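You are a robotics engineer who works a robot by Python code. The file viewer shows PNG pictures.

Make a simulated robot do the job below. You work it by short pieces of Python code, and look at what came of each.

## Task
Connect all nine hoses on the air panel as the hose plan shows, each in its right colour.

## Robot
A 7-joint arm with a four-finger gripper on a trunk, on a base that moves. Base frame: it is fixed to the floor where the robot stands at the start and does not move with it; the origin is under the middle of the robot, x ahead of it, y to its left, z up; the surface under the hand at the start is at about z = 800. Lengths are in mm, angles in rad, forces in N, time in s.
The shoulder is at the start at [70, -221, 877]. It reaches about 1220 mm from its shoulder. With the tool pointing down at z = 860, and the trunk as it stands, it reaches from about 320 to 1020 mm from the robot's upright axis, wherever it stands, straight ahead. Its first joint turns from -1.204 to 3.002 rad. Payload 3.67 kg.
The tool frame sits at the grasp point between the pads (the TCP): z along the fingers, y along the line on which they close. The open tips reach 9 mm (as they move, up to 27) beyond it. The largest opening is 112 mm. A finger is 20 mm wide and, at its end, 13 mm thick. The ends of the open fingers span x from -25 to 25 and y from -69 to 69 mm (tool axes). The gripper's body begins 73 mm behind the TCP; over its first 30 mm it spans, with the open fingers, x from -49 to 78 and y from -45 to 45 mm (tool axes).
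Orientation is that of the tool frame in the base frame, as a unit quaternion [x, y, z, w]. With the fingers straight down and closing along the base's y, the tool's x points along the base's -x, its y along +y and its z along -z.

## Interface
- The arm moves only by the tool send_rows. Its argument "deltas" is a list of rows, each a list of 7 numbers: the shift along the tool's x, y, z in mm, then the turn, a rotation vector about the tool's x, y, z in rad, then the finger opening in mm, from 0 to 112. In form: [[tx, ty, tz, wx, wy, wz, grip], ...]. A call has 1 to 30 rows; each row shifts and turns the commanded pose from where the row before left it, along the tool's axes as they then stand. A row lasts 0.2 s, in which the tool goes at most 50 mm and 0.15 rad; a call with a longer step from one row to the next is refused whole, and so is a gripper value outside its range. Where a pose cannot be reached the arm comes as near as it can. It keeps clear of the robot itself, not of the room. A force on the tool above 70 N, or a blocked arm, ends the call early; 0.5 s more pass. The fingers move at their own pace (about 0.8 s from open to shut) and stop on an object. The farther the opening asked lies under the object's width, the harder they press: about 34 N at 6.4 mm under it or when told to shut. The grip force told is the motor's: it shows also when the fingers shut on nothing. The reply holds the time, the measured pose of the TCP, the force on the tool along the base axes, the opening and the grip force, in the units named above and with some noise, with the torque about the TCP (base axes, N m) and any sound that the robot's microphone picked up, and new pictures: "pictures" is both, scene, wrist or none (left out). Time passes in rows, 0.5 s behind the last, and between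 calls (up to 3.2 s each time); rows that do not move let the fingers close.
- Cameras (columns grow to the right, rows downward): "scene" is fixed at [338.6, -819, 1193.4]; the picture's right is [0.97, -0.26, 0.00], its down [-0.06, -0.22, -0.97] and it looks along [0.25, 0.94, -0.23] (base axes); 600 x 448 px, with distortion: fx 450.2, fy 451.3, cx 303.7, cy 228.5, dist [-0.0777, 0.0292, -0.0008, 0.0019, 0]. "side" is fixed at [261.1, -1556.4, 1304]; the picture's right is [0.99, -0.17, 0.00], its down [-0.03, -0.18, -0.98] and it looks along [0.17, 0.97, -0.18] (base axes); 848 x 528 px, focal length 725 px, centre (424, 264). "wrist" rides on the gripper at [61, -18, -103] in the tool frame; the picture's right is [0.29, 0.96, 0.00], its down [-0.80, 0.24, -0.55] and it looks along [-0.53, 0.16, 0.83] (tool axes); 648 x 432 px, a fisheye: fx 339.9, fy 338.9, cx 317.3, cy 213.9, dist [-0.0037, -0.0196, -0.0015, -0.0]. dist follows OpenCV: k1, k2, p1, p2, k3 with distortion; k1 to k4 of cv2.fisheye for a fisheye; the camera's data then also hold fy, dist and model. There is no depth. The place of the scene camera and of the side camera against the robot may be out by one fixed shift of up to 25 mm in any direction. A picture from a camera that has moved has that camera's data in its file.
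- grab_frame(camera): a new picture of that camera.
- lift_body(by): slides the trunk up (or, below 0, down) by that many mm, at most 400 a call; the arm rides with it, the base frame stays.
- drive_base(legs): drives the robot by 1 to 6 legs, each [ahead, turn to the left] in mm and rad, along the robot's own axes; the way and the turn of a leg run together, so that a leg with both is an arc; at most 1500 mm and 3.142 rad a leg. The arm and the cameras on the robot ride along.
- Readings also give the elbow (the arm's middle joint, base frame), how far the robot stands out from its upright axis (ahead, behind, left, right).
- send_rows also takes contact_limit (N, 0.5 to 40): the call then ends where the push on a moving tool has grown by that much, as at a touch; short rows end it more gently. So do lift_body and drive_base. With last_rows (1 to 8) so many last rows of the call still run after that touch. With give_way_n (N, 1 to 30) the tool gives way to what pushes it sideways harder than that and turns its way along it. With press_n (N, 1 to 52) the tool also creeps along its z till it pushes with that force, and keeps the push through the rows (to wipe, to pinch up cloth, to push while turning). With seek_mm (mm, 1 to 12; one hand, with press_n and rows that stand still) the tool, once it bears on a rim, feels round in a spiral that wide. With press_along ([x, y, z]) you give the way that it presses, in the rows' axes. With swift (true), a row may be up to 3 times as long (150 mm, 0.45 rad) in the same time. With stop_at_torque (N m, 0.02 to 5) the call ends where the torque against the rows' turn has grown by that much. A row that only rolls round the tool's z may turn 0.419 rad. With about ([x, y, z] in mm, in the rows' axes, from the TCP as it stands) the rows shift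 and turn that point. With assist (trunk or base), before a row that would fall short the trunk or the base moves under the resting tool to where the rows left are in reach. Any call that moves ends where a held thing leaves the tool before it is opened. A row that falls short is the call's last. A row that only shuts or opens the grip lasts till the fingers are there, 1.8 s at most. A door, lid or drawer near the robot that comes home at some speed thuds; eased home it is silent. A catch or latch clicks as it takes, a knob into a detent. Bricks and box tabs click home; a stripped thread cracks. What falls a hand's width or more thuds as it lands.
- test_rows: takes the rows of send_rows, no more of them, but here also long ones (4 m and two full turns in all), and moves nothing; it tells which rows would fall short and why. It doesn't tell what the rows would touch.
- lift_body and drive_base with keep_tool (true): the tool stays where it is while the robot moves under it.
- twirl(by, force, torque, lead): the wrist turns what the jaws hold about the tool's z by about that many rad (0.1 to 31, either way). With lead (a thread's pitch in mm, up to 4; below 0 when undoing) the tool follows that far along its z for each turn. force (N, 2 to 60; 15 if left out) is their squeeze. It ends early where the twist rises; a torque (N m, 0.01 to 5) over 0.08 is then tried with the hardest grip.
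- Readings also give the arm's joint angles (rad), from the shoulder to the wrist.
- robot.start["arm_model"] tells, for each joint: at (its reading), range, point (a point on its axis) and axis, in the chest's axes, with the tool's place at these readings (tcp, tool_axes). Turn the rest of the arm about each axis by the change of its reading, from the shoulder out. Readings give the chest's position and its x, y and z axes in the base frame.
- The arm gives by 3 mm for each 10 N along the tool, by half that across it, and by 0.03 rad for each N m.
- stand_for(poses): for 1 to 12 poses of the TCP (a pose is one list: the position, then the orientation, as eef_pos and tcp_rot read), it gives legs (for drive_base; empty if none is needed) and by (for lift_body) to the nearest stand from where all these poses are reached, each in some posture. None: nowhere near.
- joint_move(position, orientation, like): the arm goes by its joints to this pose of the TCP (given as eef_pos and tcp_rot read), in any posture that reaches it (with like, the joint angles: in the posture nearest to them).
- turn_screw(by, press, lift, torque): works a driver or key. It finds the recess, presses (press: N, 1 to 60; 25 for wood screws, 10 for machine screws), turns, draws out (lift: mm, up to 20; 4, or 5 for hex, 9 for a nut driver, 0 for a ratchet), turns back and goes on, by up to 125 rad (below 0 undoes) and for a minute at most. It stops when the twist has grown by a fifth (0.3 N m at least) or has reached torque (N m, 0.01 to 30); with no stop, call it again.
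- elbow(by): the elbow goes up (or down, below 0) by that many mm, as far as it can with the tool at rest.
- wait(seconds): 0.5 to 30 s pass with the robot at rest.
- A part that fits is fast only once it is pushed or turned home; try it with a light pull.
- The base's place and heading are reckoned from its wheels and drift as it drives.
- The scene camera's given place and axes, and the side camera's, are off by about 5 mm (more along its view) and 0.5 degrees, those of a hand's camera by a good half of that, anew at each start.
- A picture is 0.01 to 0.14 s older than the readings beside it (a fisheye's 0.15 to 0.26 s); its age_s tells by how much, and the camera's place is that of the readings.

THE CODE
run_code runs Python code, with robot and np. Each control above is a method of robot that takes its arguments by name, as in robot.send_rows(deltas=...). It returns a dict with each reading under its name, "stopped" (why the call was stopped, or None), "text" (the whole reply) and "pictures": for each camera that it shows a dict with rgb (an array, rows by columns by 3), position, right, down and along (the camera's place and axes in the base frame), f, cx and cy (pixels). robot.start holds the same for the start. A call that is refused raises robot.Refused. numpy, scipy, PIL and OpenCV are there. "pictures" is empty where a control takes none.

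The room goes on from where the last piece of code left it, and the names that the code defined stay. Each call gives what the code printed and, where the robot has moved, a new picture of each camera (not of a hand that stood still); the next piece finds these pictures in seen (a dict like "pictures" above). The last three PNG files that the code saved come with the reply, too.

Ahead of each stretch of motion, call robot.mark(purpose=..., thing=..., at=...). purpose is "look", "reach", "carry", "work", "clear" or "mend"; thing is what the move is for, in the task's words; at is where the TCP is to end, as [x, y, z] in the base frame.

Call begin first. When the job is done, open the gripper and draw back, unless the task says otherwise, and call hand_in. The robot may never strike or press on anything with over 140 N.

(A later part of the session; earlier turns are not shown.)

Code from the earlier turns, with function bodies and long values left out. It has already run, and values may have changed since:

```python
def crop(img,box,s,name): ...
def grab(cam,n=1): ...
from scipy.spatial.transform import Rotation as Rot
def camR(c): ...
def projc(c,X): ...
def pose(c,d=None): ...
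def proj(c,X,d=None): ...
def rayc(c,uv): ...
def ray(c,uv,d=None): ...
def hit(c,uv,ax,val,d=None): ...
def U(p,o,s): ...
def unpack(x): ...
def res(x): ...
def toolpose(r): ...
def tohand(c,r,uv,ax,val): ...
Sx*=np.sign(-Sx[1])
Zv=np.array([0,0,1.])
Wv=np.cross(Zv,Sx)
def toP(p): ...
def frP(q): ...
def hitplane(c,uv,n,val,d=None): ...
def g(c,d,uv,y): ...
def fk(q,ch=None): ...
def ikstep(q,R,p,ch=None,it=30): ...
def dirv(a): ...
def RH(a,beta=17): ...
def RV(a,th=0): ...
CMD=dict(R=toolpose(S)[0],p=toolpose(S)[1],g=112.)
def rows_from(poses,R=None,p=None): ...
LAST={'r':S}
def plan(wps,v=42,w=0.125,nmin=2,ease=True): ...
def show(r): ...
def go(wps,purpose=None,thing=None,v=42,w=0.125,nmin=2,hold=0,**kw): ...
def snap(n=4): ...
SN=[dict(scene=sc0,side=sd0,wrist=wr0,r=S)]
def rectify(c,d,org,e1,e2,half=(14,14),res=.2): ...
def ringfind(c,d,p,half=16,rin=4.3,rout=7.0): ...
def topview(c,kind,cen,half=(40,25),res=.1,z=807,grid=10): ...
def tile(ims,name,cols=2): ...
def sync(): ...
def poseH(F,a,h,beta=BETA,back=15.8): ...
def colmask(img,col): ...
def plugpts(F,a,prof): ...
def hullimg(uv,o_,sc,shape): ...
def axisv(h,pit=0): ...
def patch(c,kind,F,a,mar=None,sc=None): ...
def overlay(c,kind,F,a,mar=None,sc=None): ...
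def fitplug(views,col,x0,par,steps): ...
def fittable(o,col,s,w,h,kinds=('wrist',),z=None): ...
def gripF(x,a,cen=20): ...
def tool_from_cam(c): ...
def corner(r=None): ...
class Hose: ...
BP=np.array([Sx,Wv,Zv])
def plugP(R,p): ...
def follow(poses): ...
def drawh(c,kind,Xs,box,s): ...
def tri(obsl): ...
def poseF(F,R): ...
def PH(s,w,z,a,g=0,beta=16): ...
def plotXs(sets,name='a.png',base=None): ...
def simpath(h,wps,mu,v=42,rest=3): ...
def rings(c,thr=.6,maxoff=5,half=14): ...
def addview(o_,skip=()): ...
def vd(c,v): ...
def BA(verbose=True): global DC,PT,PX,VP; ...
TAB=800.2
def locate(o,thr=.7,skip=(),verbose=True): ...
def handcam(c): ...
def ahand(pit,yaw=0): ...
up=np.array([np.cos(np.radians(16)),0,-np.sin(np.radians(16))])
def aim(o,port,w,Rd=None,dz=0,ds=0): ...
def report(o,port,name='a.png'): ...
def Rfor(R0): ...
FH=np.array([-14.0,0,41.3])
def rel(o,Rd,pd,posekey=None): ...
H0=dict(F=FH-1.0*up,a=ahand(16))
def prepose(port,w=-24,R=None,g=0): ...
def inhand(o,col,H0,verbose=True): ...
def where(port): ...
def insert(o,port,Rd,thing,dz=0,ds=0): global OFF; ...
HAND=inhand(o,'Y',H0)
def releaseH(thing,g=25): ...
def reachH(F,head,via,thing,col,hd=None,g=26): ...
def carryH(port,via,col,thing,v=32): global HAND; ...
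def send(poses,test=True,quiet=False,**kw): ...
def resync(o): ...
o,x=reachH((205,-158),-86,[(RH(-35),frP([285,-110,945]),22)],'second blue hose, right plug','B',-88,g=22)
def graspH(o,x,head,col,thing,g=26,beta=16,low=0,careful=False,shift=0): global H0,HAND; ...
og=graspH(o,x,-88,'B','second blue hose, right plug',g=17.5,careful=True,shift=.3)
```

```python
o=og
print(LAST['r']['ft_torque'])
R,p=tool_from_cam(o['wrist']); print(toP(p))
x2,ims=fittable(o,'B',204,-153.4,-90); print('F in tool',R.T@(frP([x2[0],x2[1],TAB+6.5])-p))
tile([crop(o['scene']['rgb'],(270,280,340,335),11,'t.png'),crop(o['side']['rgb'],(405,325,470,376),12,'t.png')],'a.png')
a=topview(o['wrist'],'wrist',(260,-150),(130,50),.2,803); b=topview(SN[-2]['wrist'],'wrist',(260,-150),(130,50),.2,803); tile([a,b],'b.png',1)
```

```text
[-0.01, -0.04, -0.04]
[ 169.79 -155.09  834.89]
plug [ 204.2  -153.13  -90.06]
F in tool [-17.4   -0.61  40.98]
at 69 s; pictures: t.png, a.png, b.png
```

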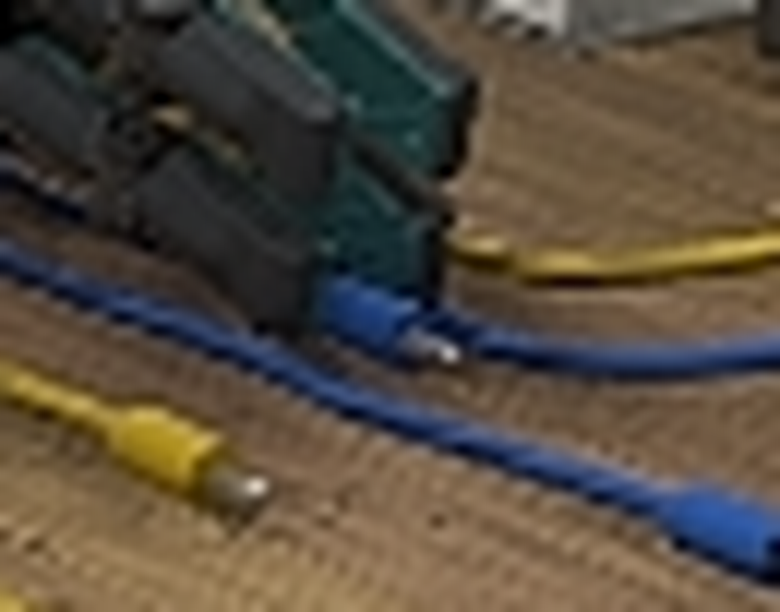

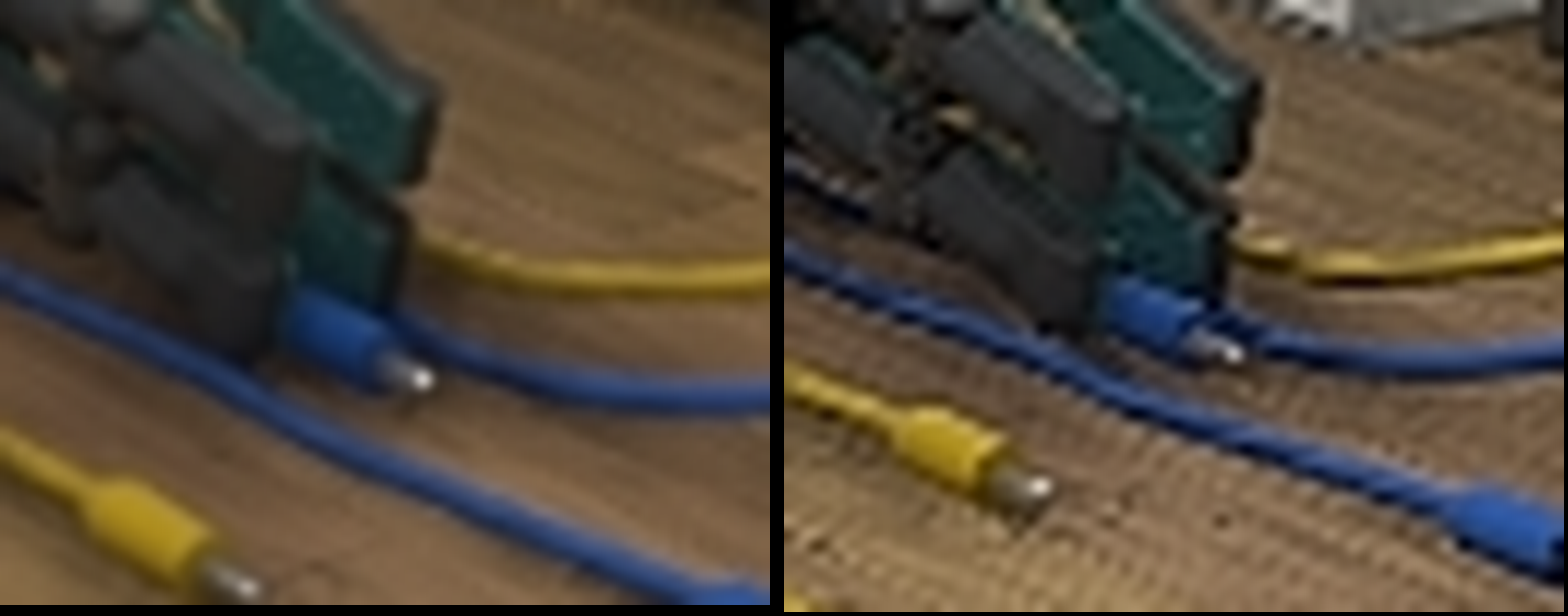

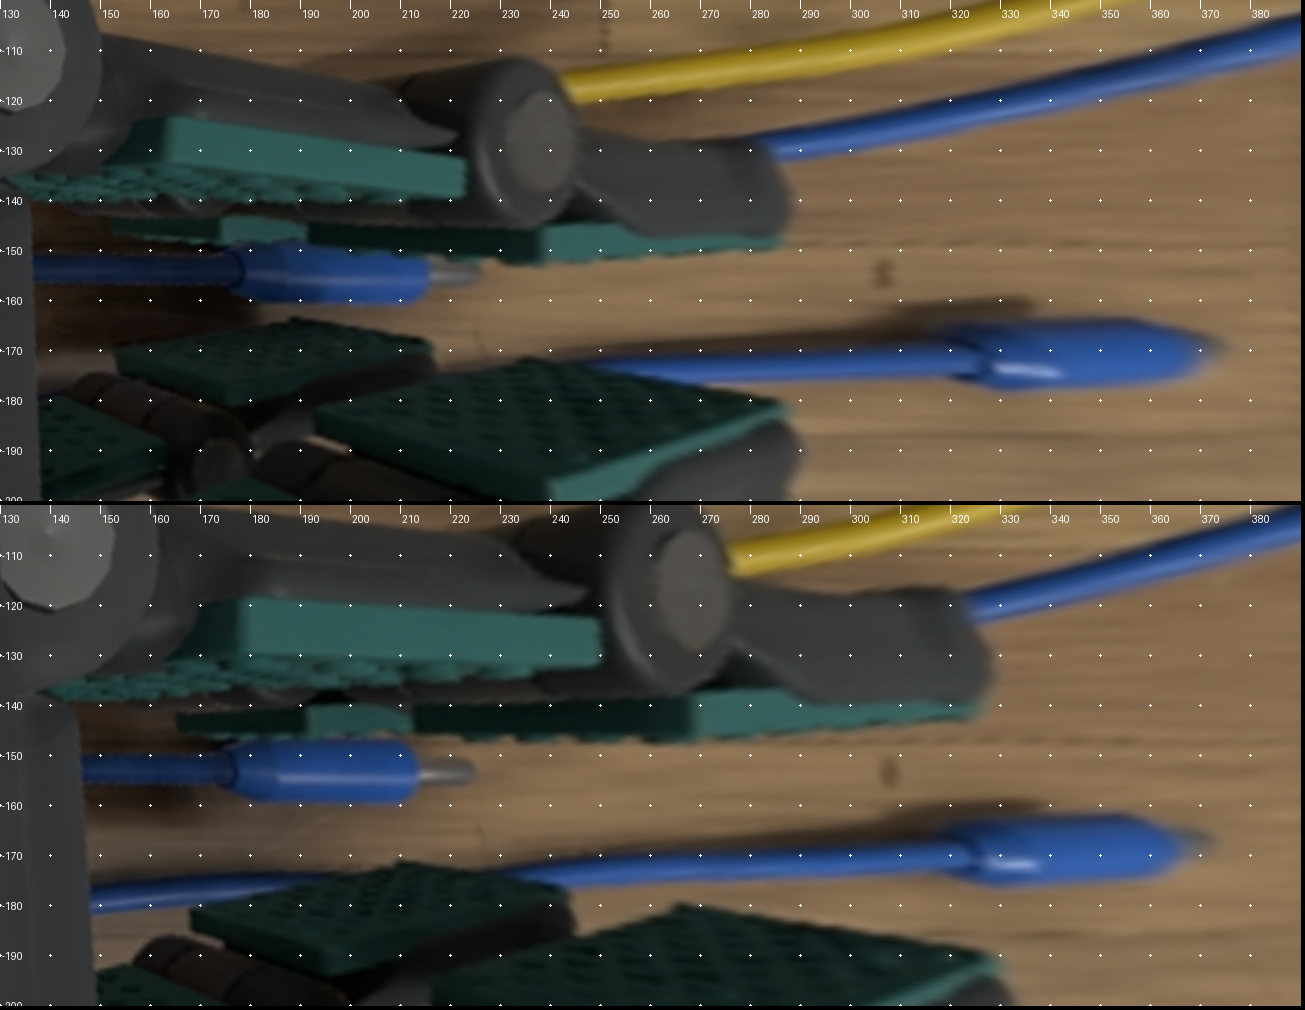

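```python
resync(o)
Fg=gripF(x2,-88); Rd=RH(-88); pd=frP([Fg[0],Fg[1]-8,TAB+6.5])-Rd@(FH-.5*ahand(16))
R,p=rel(o,Rd,pd); dzz=CMD['p'][2]-p[2]; print(BP@(p-CMD['p']))
robot.mark(purpose='mend',thing='second blue hose, right plug',at=list(p))
r=send([(R,p+Zv*dzz+Wv*4,17.5),(R,p+Zv*dzz,17.5),(R,p+Zv*1.5,17.5),(R,p,17.5),(R,p,17.5)],contact_limit=7)
o=snap(); R,p=tool_from_cam(o['wrist']); print('dz',p[2]-pd[2])
x3,ims=fittable(o,'B',204,-159,-90); print('F in tool',R.T@(frP([x3[0],x3[1],TAB+6.5])-p))
tile([crop(o['scene']['rgb'],(270,280,340,335),11,'t.png'),crop(o['side']['rgb'],(405,325,470,376),12,'t.png')],'a.png')
```

```text
[-0.92 -6.55 -3.35]
P [ 168.67 -163.93  836.3 ] err [-0.11  0.44  0.57] rot mrad [-4. -7. -6.] F [-0.36  1.46  1.9 ] gap 16.6 0.1 | q [ 2.49 -0.24  0.93  2.02 -1.22 -1.86 -0.34] stopped: stopped in row 5: the force on the tool changed by as much as was asked; the commanded pose now lies on the row's line, as far along as the tool got
   > joints allow a turn about the tool's z of: [0.0, -2.618]
   > stopped in row 5: the force on the tool changed by as much as was asked; the commanded pose now lies on the row's line, as far along as the tool got
dz 3.7169361397972125
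plug [ 203.2  -160.96  -93.89]
F in tool [-17.8   -0.19  41.97]
at 70 s; pictures: scene, wrist, side, t.png, a.png
```

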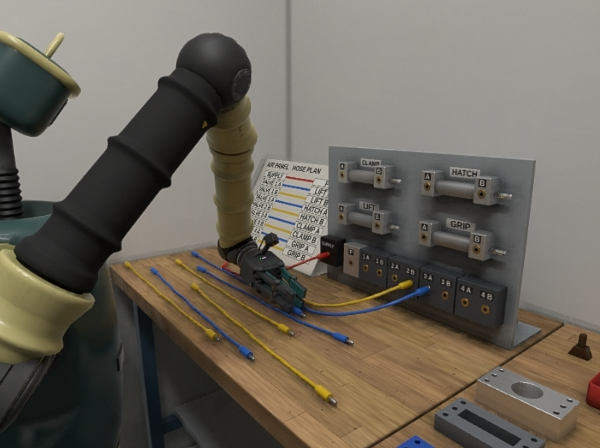

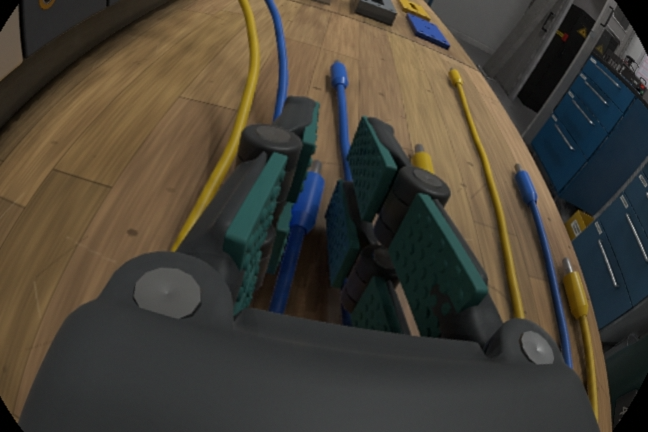

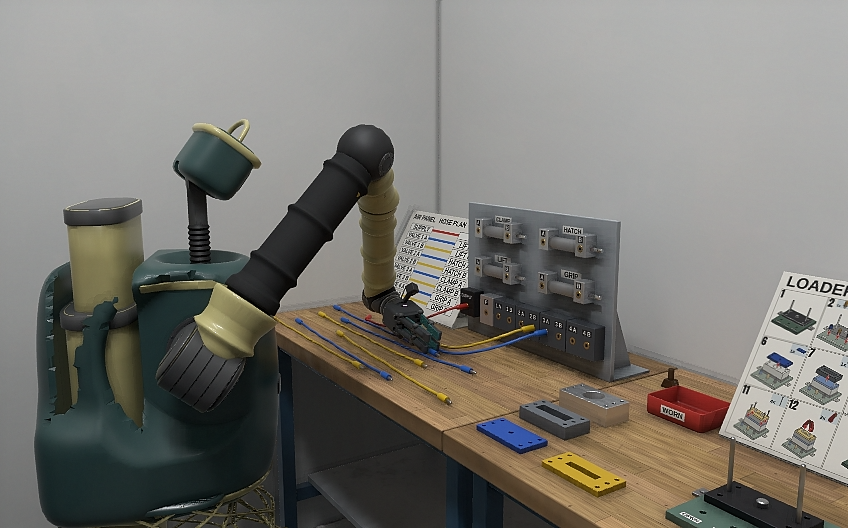

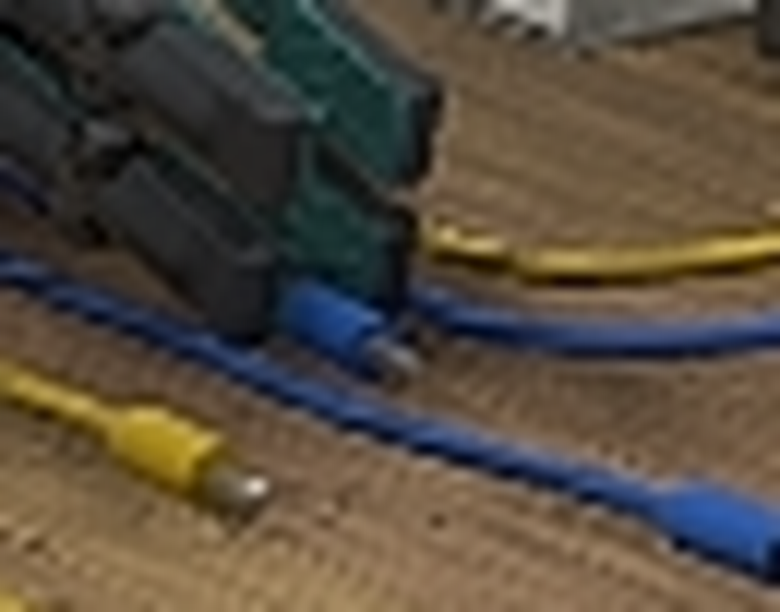

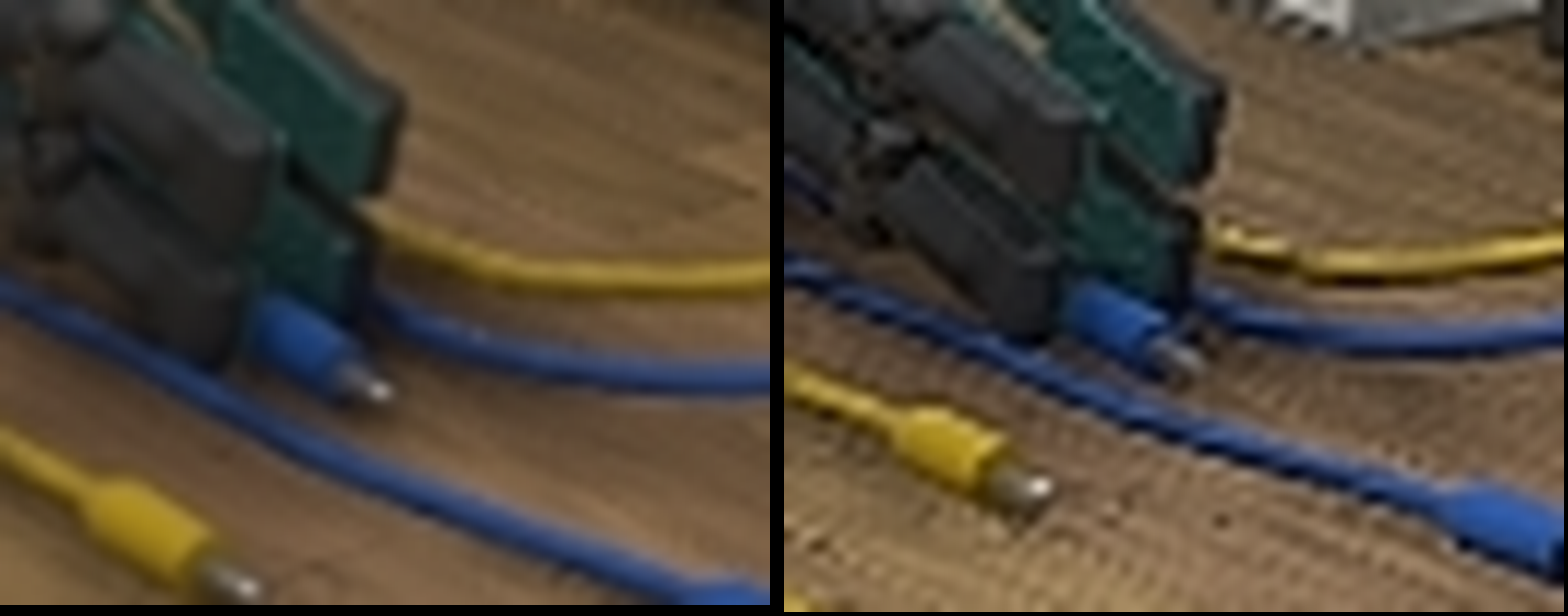

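```python
resync(o)
Fg=gripF(x3,-88); pd=frP([Fg[0],Fg[1]+5.5,TAB+6.5])-Rd@(FH-.5*ahand(16))
R,p=rel(o,Rd,pd); dzz=CMD['p'][2]-p[2]; print(BP@(p-CMD['p']))
robot.mark(purpose='mend',thing='second blue hose, right plug',at=list(p))
r=send([(R,p+Zv*dzz-Wv*2.5,17.5),(R,p+Zv*dzz,17.5),(R,p+Zv*1.5,17.5),(R,p,17.5),(R,p,17.5)],contact_limit=7)
o=snap(); R,p=tool_from_cam(o['wrist']); print('dz',p[2]-pd[2],r['ft_torque'])
x3,ims=fittable(o,'B',204,-157,-90); print('F in tool',R.T@(frP([x3[0],x3[1],TAB+6.5])-p))
tile([crop(o['scene']['rgb'],(230,260,340,335),8,'t.png'),crop(o['side']['rgb'],(375,310,470,376),8,'t.png')],'a.png')
```

```text
[ 0.24  7.47 -3.72]
P [ 169.12 -157.49  835.6 ] err [ 0.21 -0.35  1.2 ] rot mrad [-7. -8. -2.] F [ 0.7  -1.17  4.  ] gap 17.1 0.9 | q [ 2.48 -0.24  0.93  2.01 -1.23 -1.86 -0.35] stopped: stopped in row 4: the force on the tool changed by as much as was asked; the commanded pose now lies on the row's line, as far along as the tool got
   > joints allow a turn about the tool's z of: [0.0, -2.618]
   > stopped in row 4: the force on the tool changed by as much as was asked; the commanded pose now lies on the row's line, as far along as the tool got
dz 3.833341559767746 [-0.08, 0.09, 0.01]
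plug [ 203.93 -156.76  -90.94]
F in tool [-18.     2.53  41.82]
at 72 s; pictures: scene, wrist, side, t.png, a.png
```

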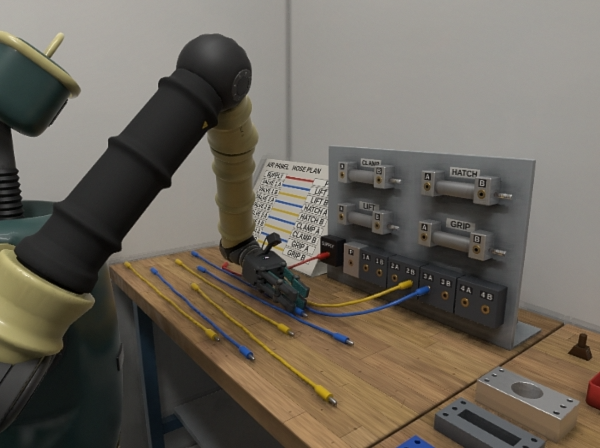

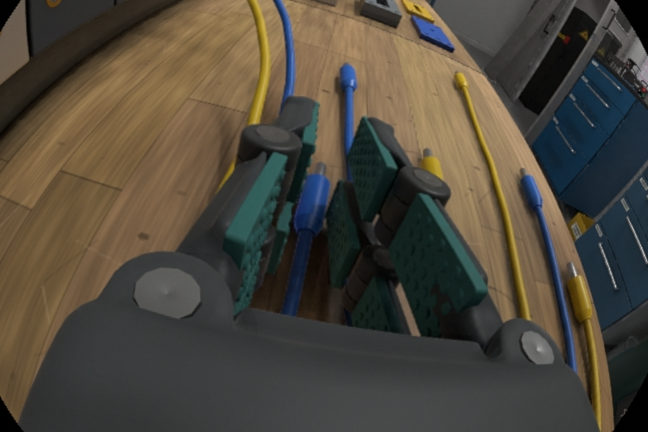

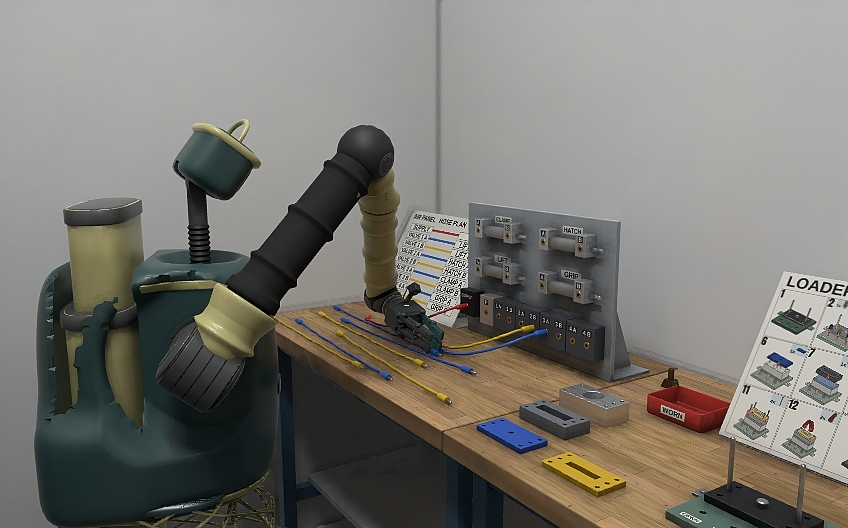

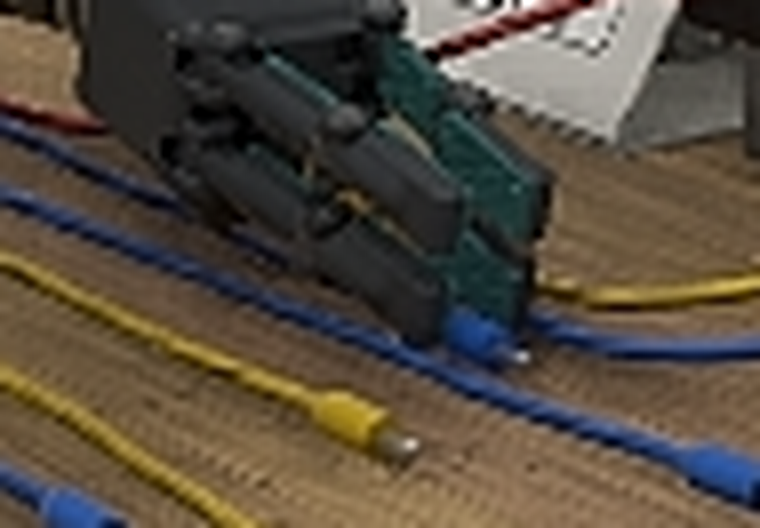

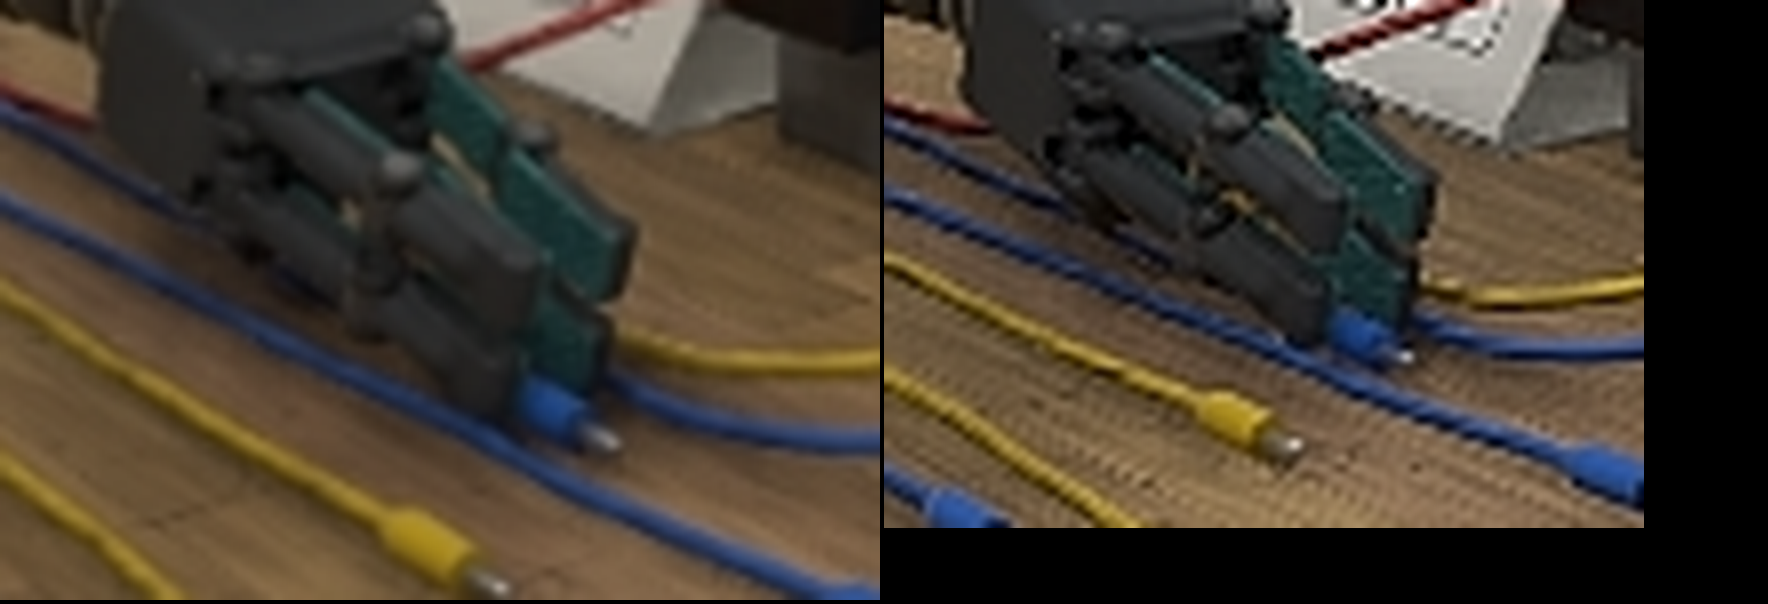

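```python
R0,p0=CMD['R'],CMD['p']; Rt_,pt_=tool_from_cam(o['wrist']); dzz=pt_[2]-pd[2]-1.2
R=R0@Rot.from_rotvec(Rt_.T@Rot.from_matrix(Rd@Rt_.T).as_rotvec()*.5).as_matrix()
robot.mark(purpose='mend',thing='second blue hose, right plug',at=list(p0+Wv*3.5-Zv*dzz))
r=send([(R,p0+Zv*1.9,14.3),(R,p0+Zv*1.9+Wv*1.5,14.3),(R,p0+Zv*1.9+Wv*4,14.3),(R,p0+Zv*1.9+Wv*4,14.3),(R,p0+Wv*4-Zv*dzz*.5,14.3),(R,p0+Wv*3.5-Zv*dzz,14.3),(R,p0+Wv*3.5-Zv*dzz,14.3)],contact_limit=9)
o=snap(); R,p=tool_from_cam(o['wrist']); print('dz',p[2]-pd[2],BP@np.array(r['ft_torque']))
x3,ims=fittable(o,'B',204,-154,-90); print('F in tool',R.T@(frP([x3[0],x3[1],TAB+6.5])-p))
tile([crop(o['scene']['rgb'],(230,260,340,335),8,'t.png'),crop(o['side']['rgb'],(375,310,470,376),8,'t.png')],'a.png')
```

```text
P [ 168.58 -152.6   833.2 ] err [-0.32  1.05  1.43] rot mrad [-5. -3. -1.] F [-0.4  0.6  0.3] gap 14.1 0.1 | q [ 2.48 -0.24  0.92  2.   -1.23 -1.85 -0.35] stopped: None
   > joints allow a turn about the tool's z of: [0.0, -2.618]
dz 2.015263675269921 [-0.01 -0.01  0.03]
plug [ 205.23 -150.47  -89.49]
F in tool [-15.55   0.95  42.9 ]
at 74 s; pictures: scene, wrist, side, t.png, a.png
```

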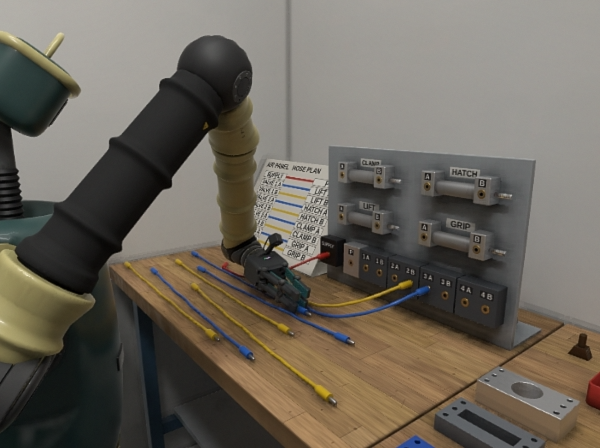

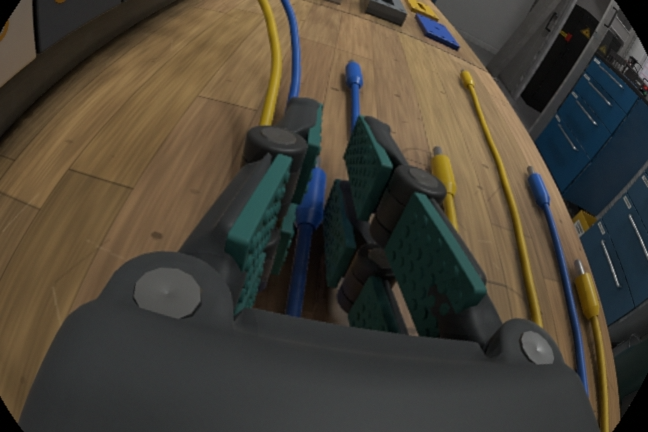

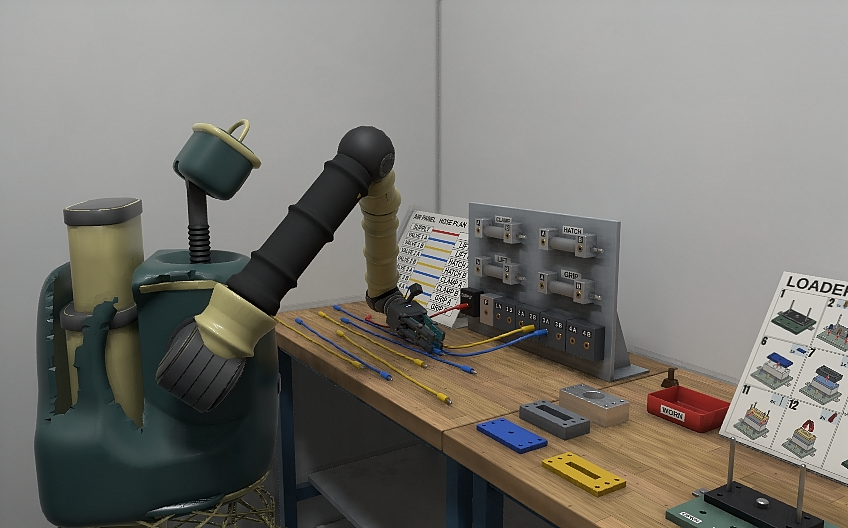

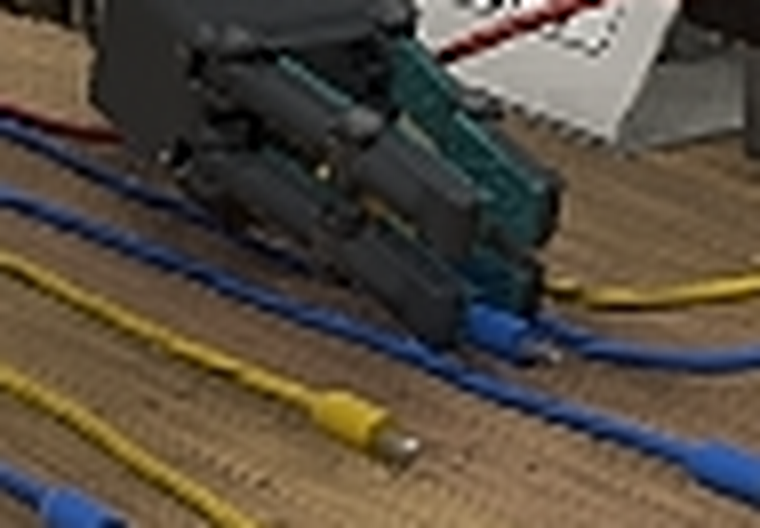

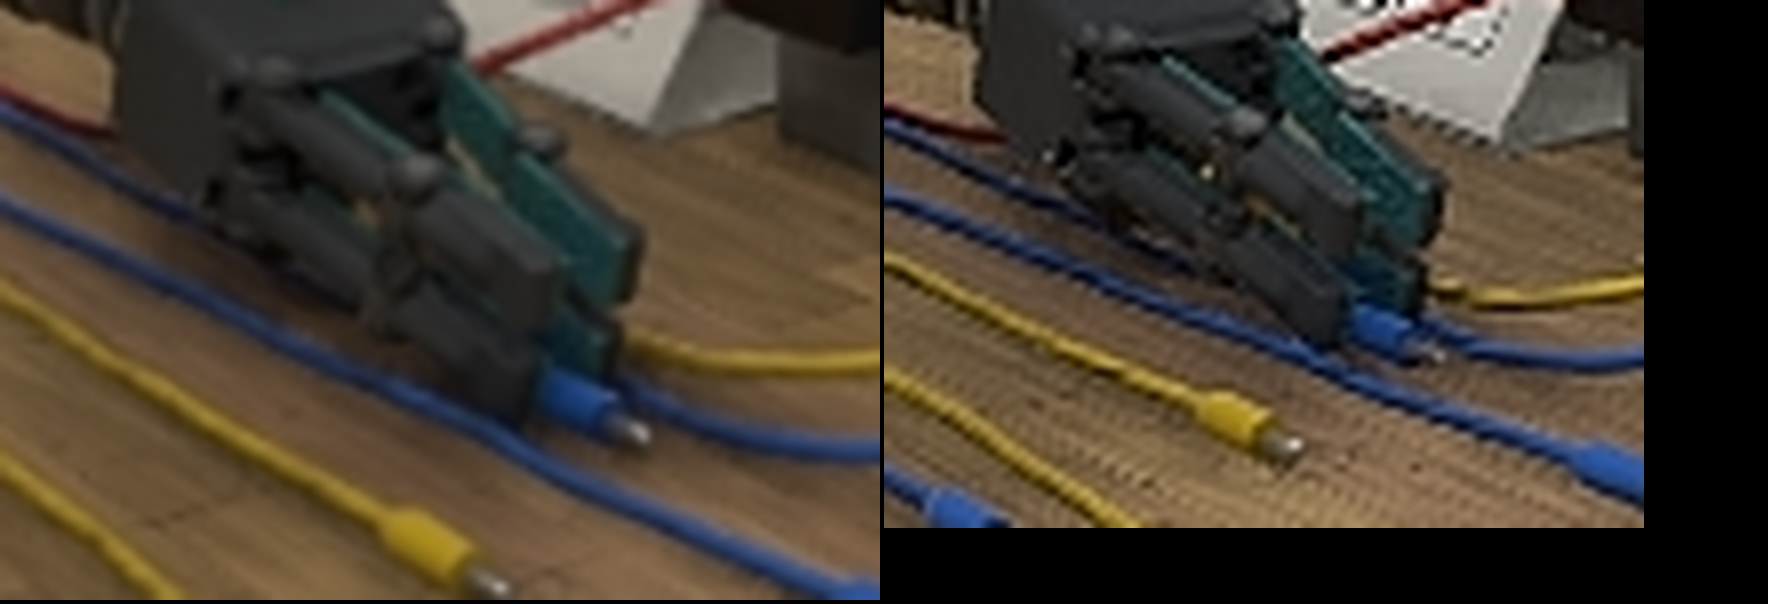

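```python
p=CMD['p']-Zv*1.6+Sx*.8
robot.mark(purpose='reach',thing='second blue hose, right plug',at=list(p))
r=send([(CMD['R'],p,14.3),(CMD['R'],p,14.3),(CMD['R'],p,0),(CMD['R'],p,0)])
o2=snap(); R2,p2=tool_from_cam(o2['wrist']); dz=p2[2]-pd[2]; print('dz',dz,BP@np.array(r['ft_torque']))
H0=dict(F=FH-(dz*.7+.5)*up,a=ahand(16)); HAND=inhand(o2,'B',H0)
tile([overlay(handcam(o2['wrist']),'wrist',HAND['F'],HAND['a'],30,5)]+[overlay(o2[k],k,p2+R2@HAND['F'],R2@HAND['a'],14,10) for k in ('scene','side')],'c.png',3)
```

```text
P [ 169.58 -152.04  832.1 ] err [-0.13  1.6   1.93] rot mrad [-0. -6. -1.] F [ 0.03 -0.45  0.  ] gap 13.0 33.9 | q [ 2.48 -0.25  0.92  2.   -1.23 -1.85 -0.34] stopped: None
   > mean force: [-0.28, -0.08, 0.27]
   > joints allow a turn about the tool's z of: [0.0, -2.618]
dz 0.6533469173557478 [-0.   -0.01  0.  ]
in hand raw axial, yaw 0.77 5.62
at 75 s; pictures: scene, wrist, side, c.png
```

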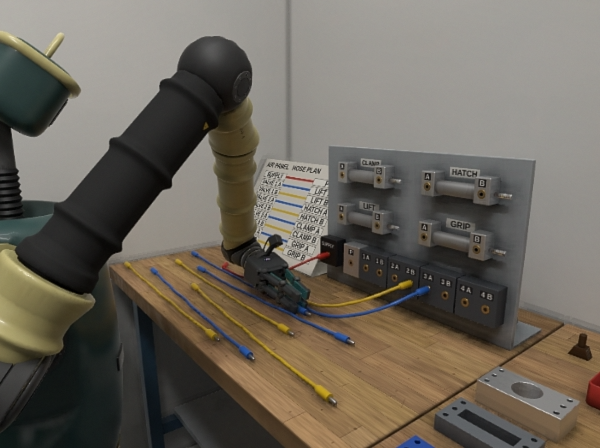

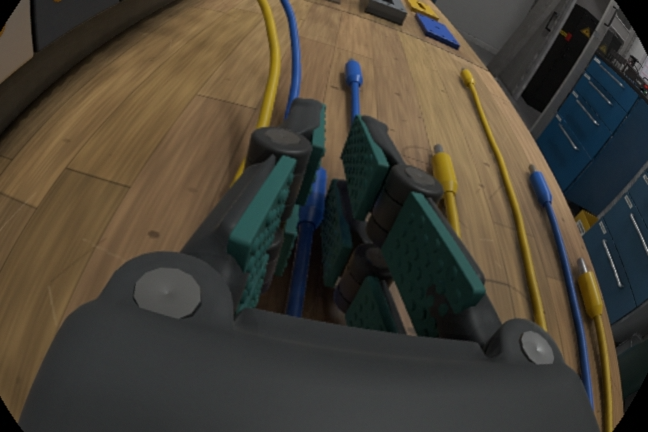

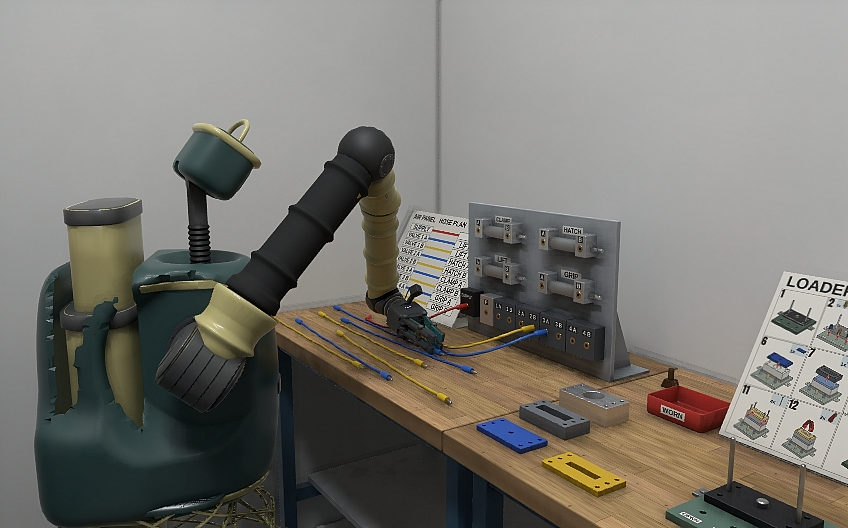

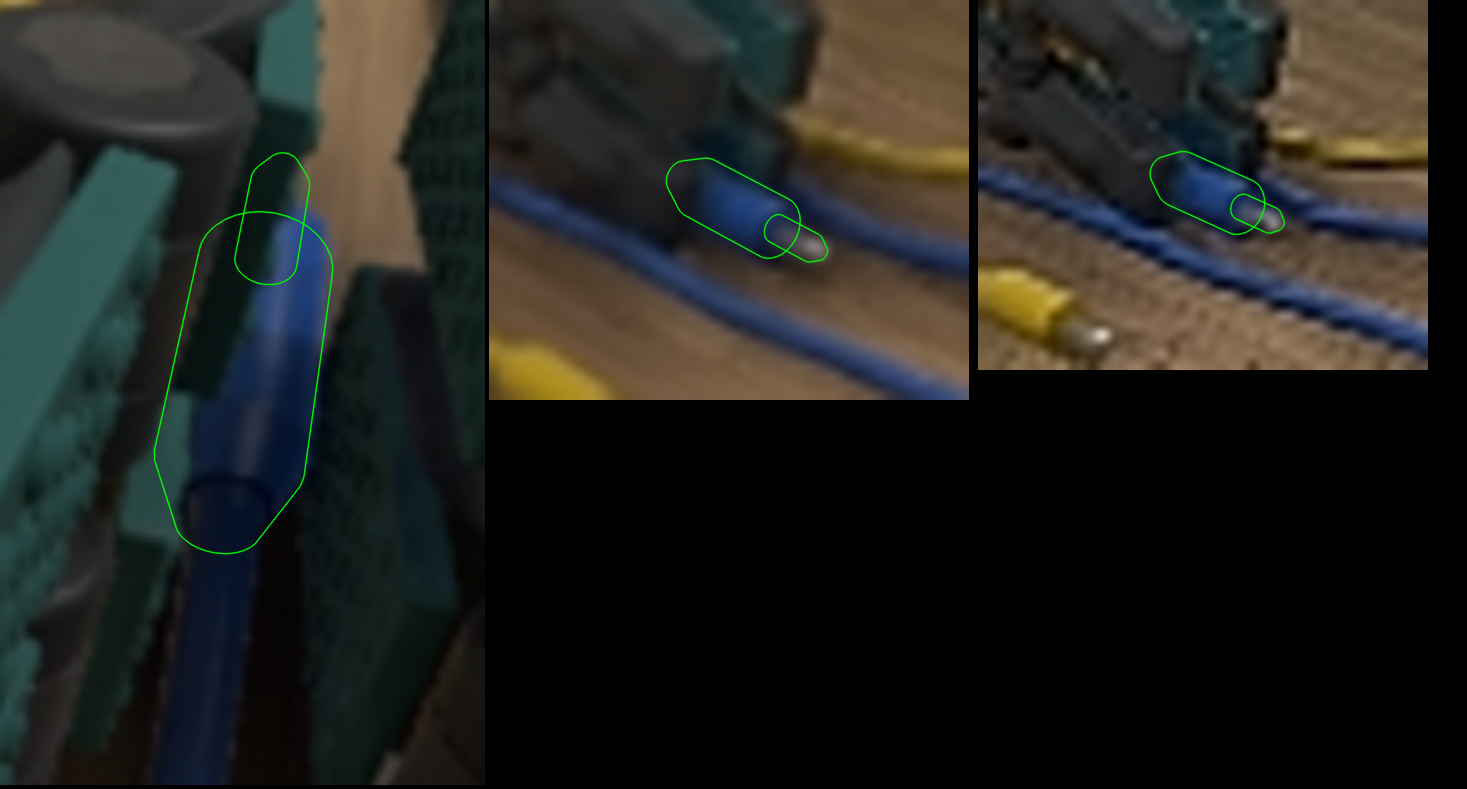

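```python
resync(o2); OFF=np.array([0,0,0.])
o=carryH('2A',[PH(245,-115,888,-55)],'B','second blue hose, to valve 2A')
```

```text
P [304.91 -58.95 898.7 ] err [ 1.34 -1.51 -1.35] rot mrad [-1. -4.  2.] F [-0.18 -0.68  0.7 ] gap 13.0 33.6 | q [ 2.52  0.64  0.72  2.38 -2.86 -0.81 -1.03] stopped: None
   > joints allow a turn about the tool's z of: [5.411, -1.92]
locate ['GA', 'P', '1A', '1B', '3B', '4A', '4B'] off [ 0.07 -0.05 -0.5 ] [-0.69 -0.17  1.51] cost 1.6
in hand raw axial, yaw 1.94 4.72
plug-port [  0.9  -24.68  -2.33] axis deg [-0.16 -0.26]
at 79 s; pictures: scene, wrist, side, a.png
```

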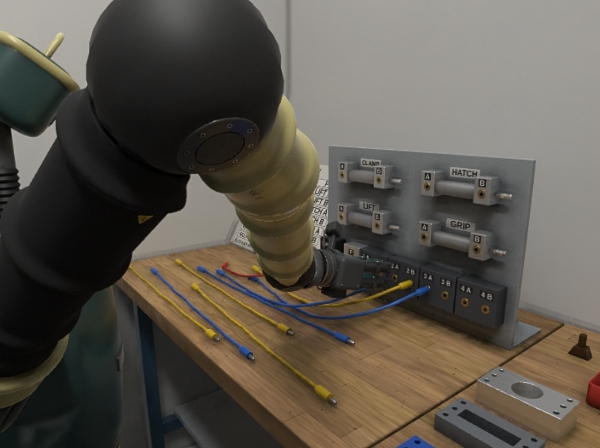

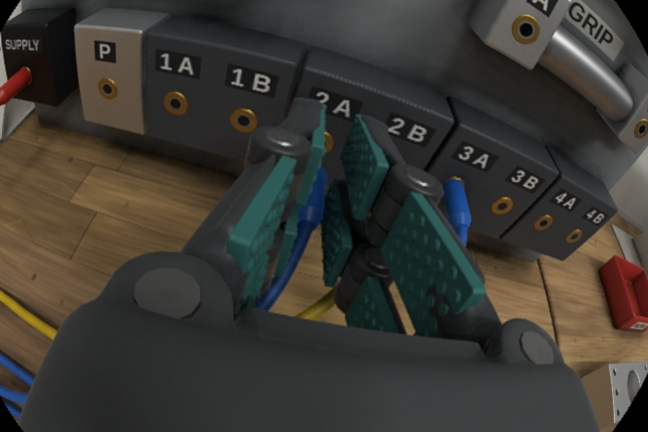

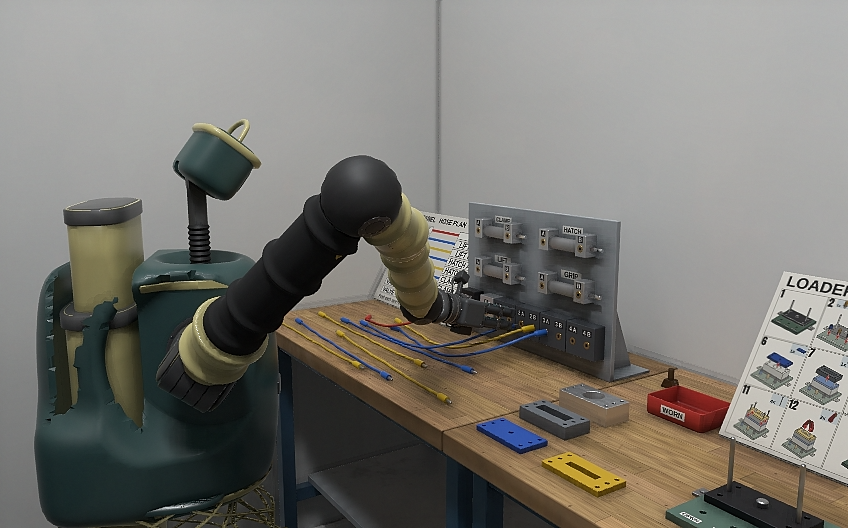

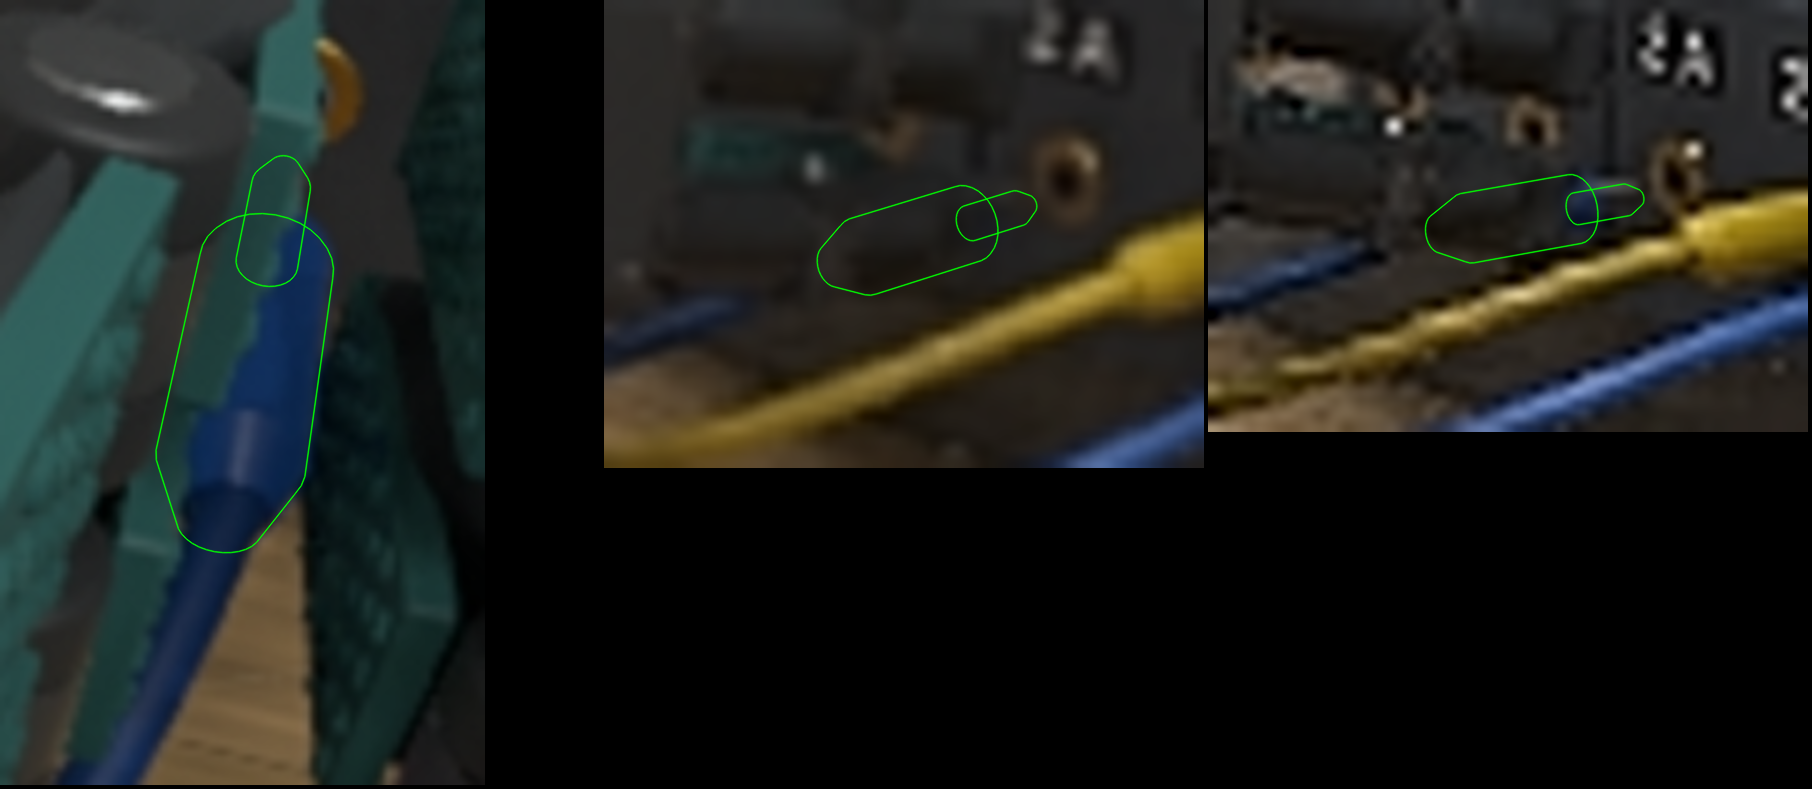

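```python
resync(o)
ok=insert(o,'2A',Rfor(RH(0)),'second blue hose, push stem into valve 2A',dz=-.3); print(ok)
o=snap(8)
tile([topview(o['scene'],'scene',(50,-180),(400,130),.5,804,50),topview(o['side'],'side',(50,-180),(400,130),.5,804,50)],'b.png',1)
crop(o['scene']['rgb'],(170,245,370,355),8,'a.png')
```

```text
P [304.93 -43.   900.5 ] err [ 1.32 -1.39  0.75] rot mrad [-3. -2. -7.] F [ 3.52 -3.23 -2.1 ] gap 13.0 33.9 | q [ 2.46  0.65  0.78  2.35 -2.82 -0.82 -1.09] stopped: None
   > joints allow a turn about the tool's z of: [5.411, -1.92]
  at [ 0.48 -9.46 -0.55]
P [304.65 -32.89 901.7 ] err [ 1.04 -6.28  1.95] rot mrad [-10.  -0.  -4.] F [  2.01 -18.34  -5.8 ] gap 13.0 33.5 | q [ 2.46  0.64  0.78  2.32 -2.81 -0.8  -1.1 ] stopped: None
   > joints allow a turn about the tool's z of: [5.411, -1.92]
   > heard: snap
  at [ 0.57  0.24 -0.42]
True
at 82 s; pictures: scene, wrist, side, b.png, a.png
```

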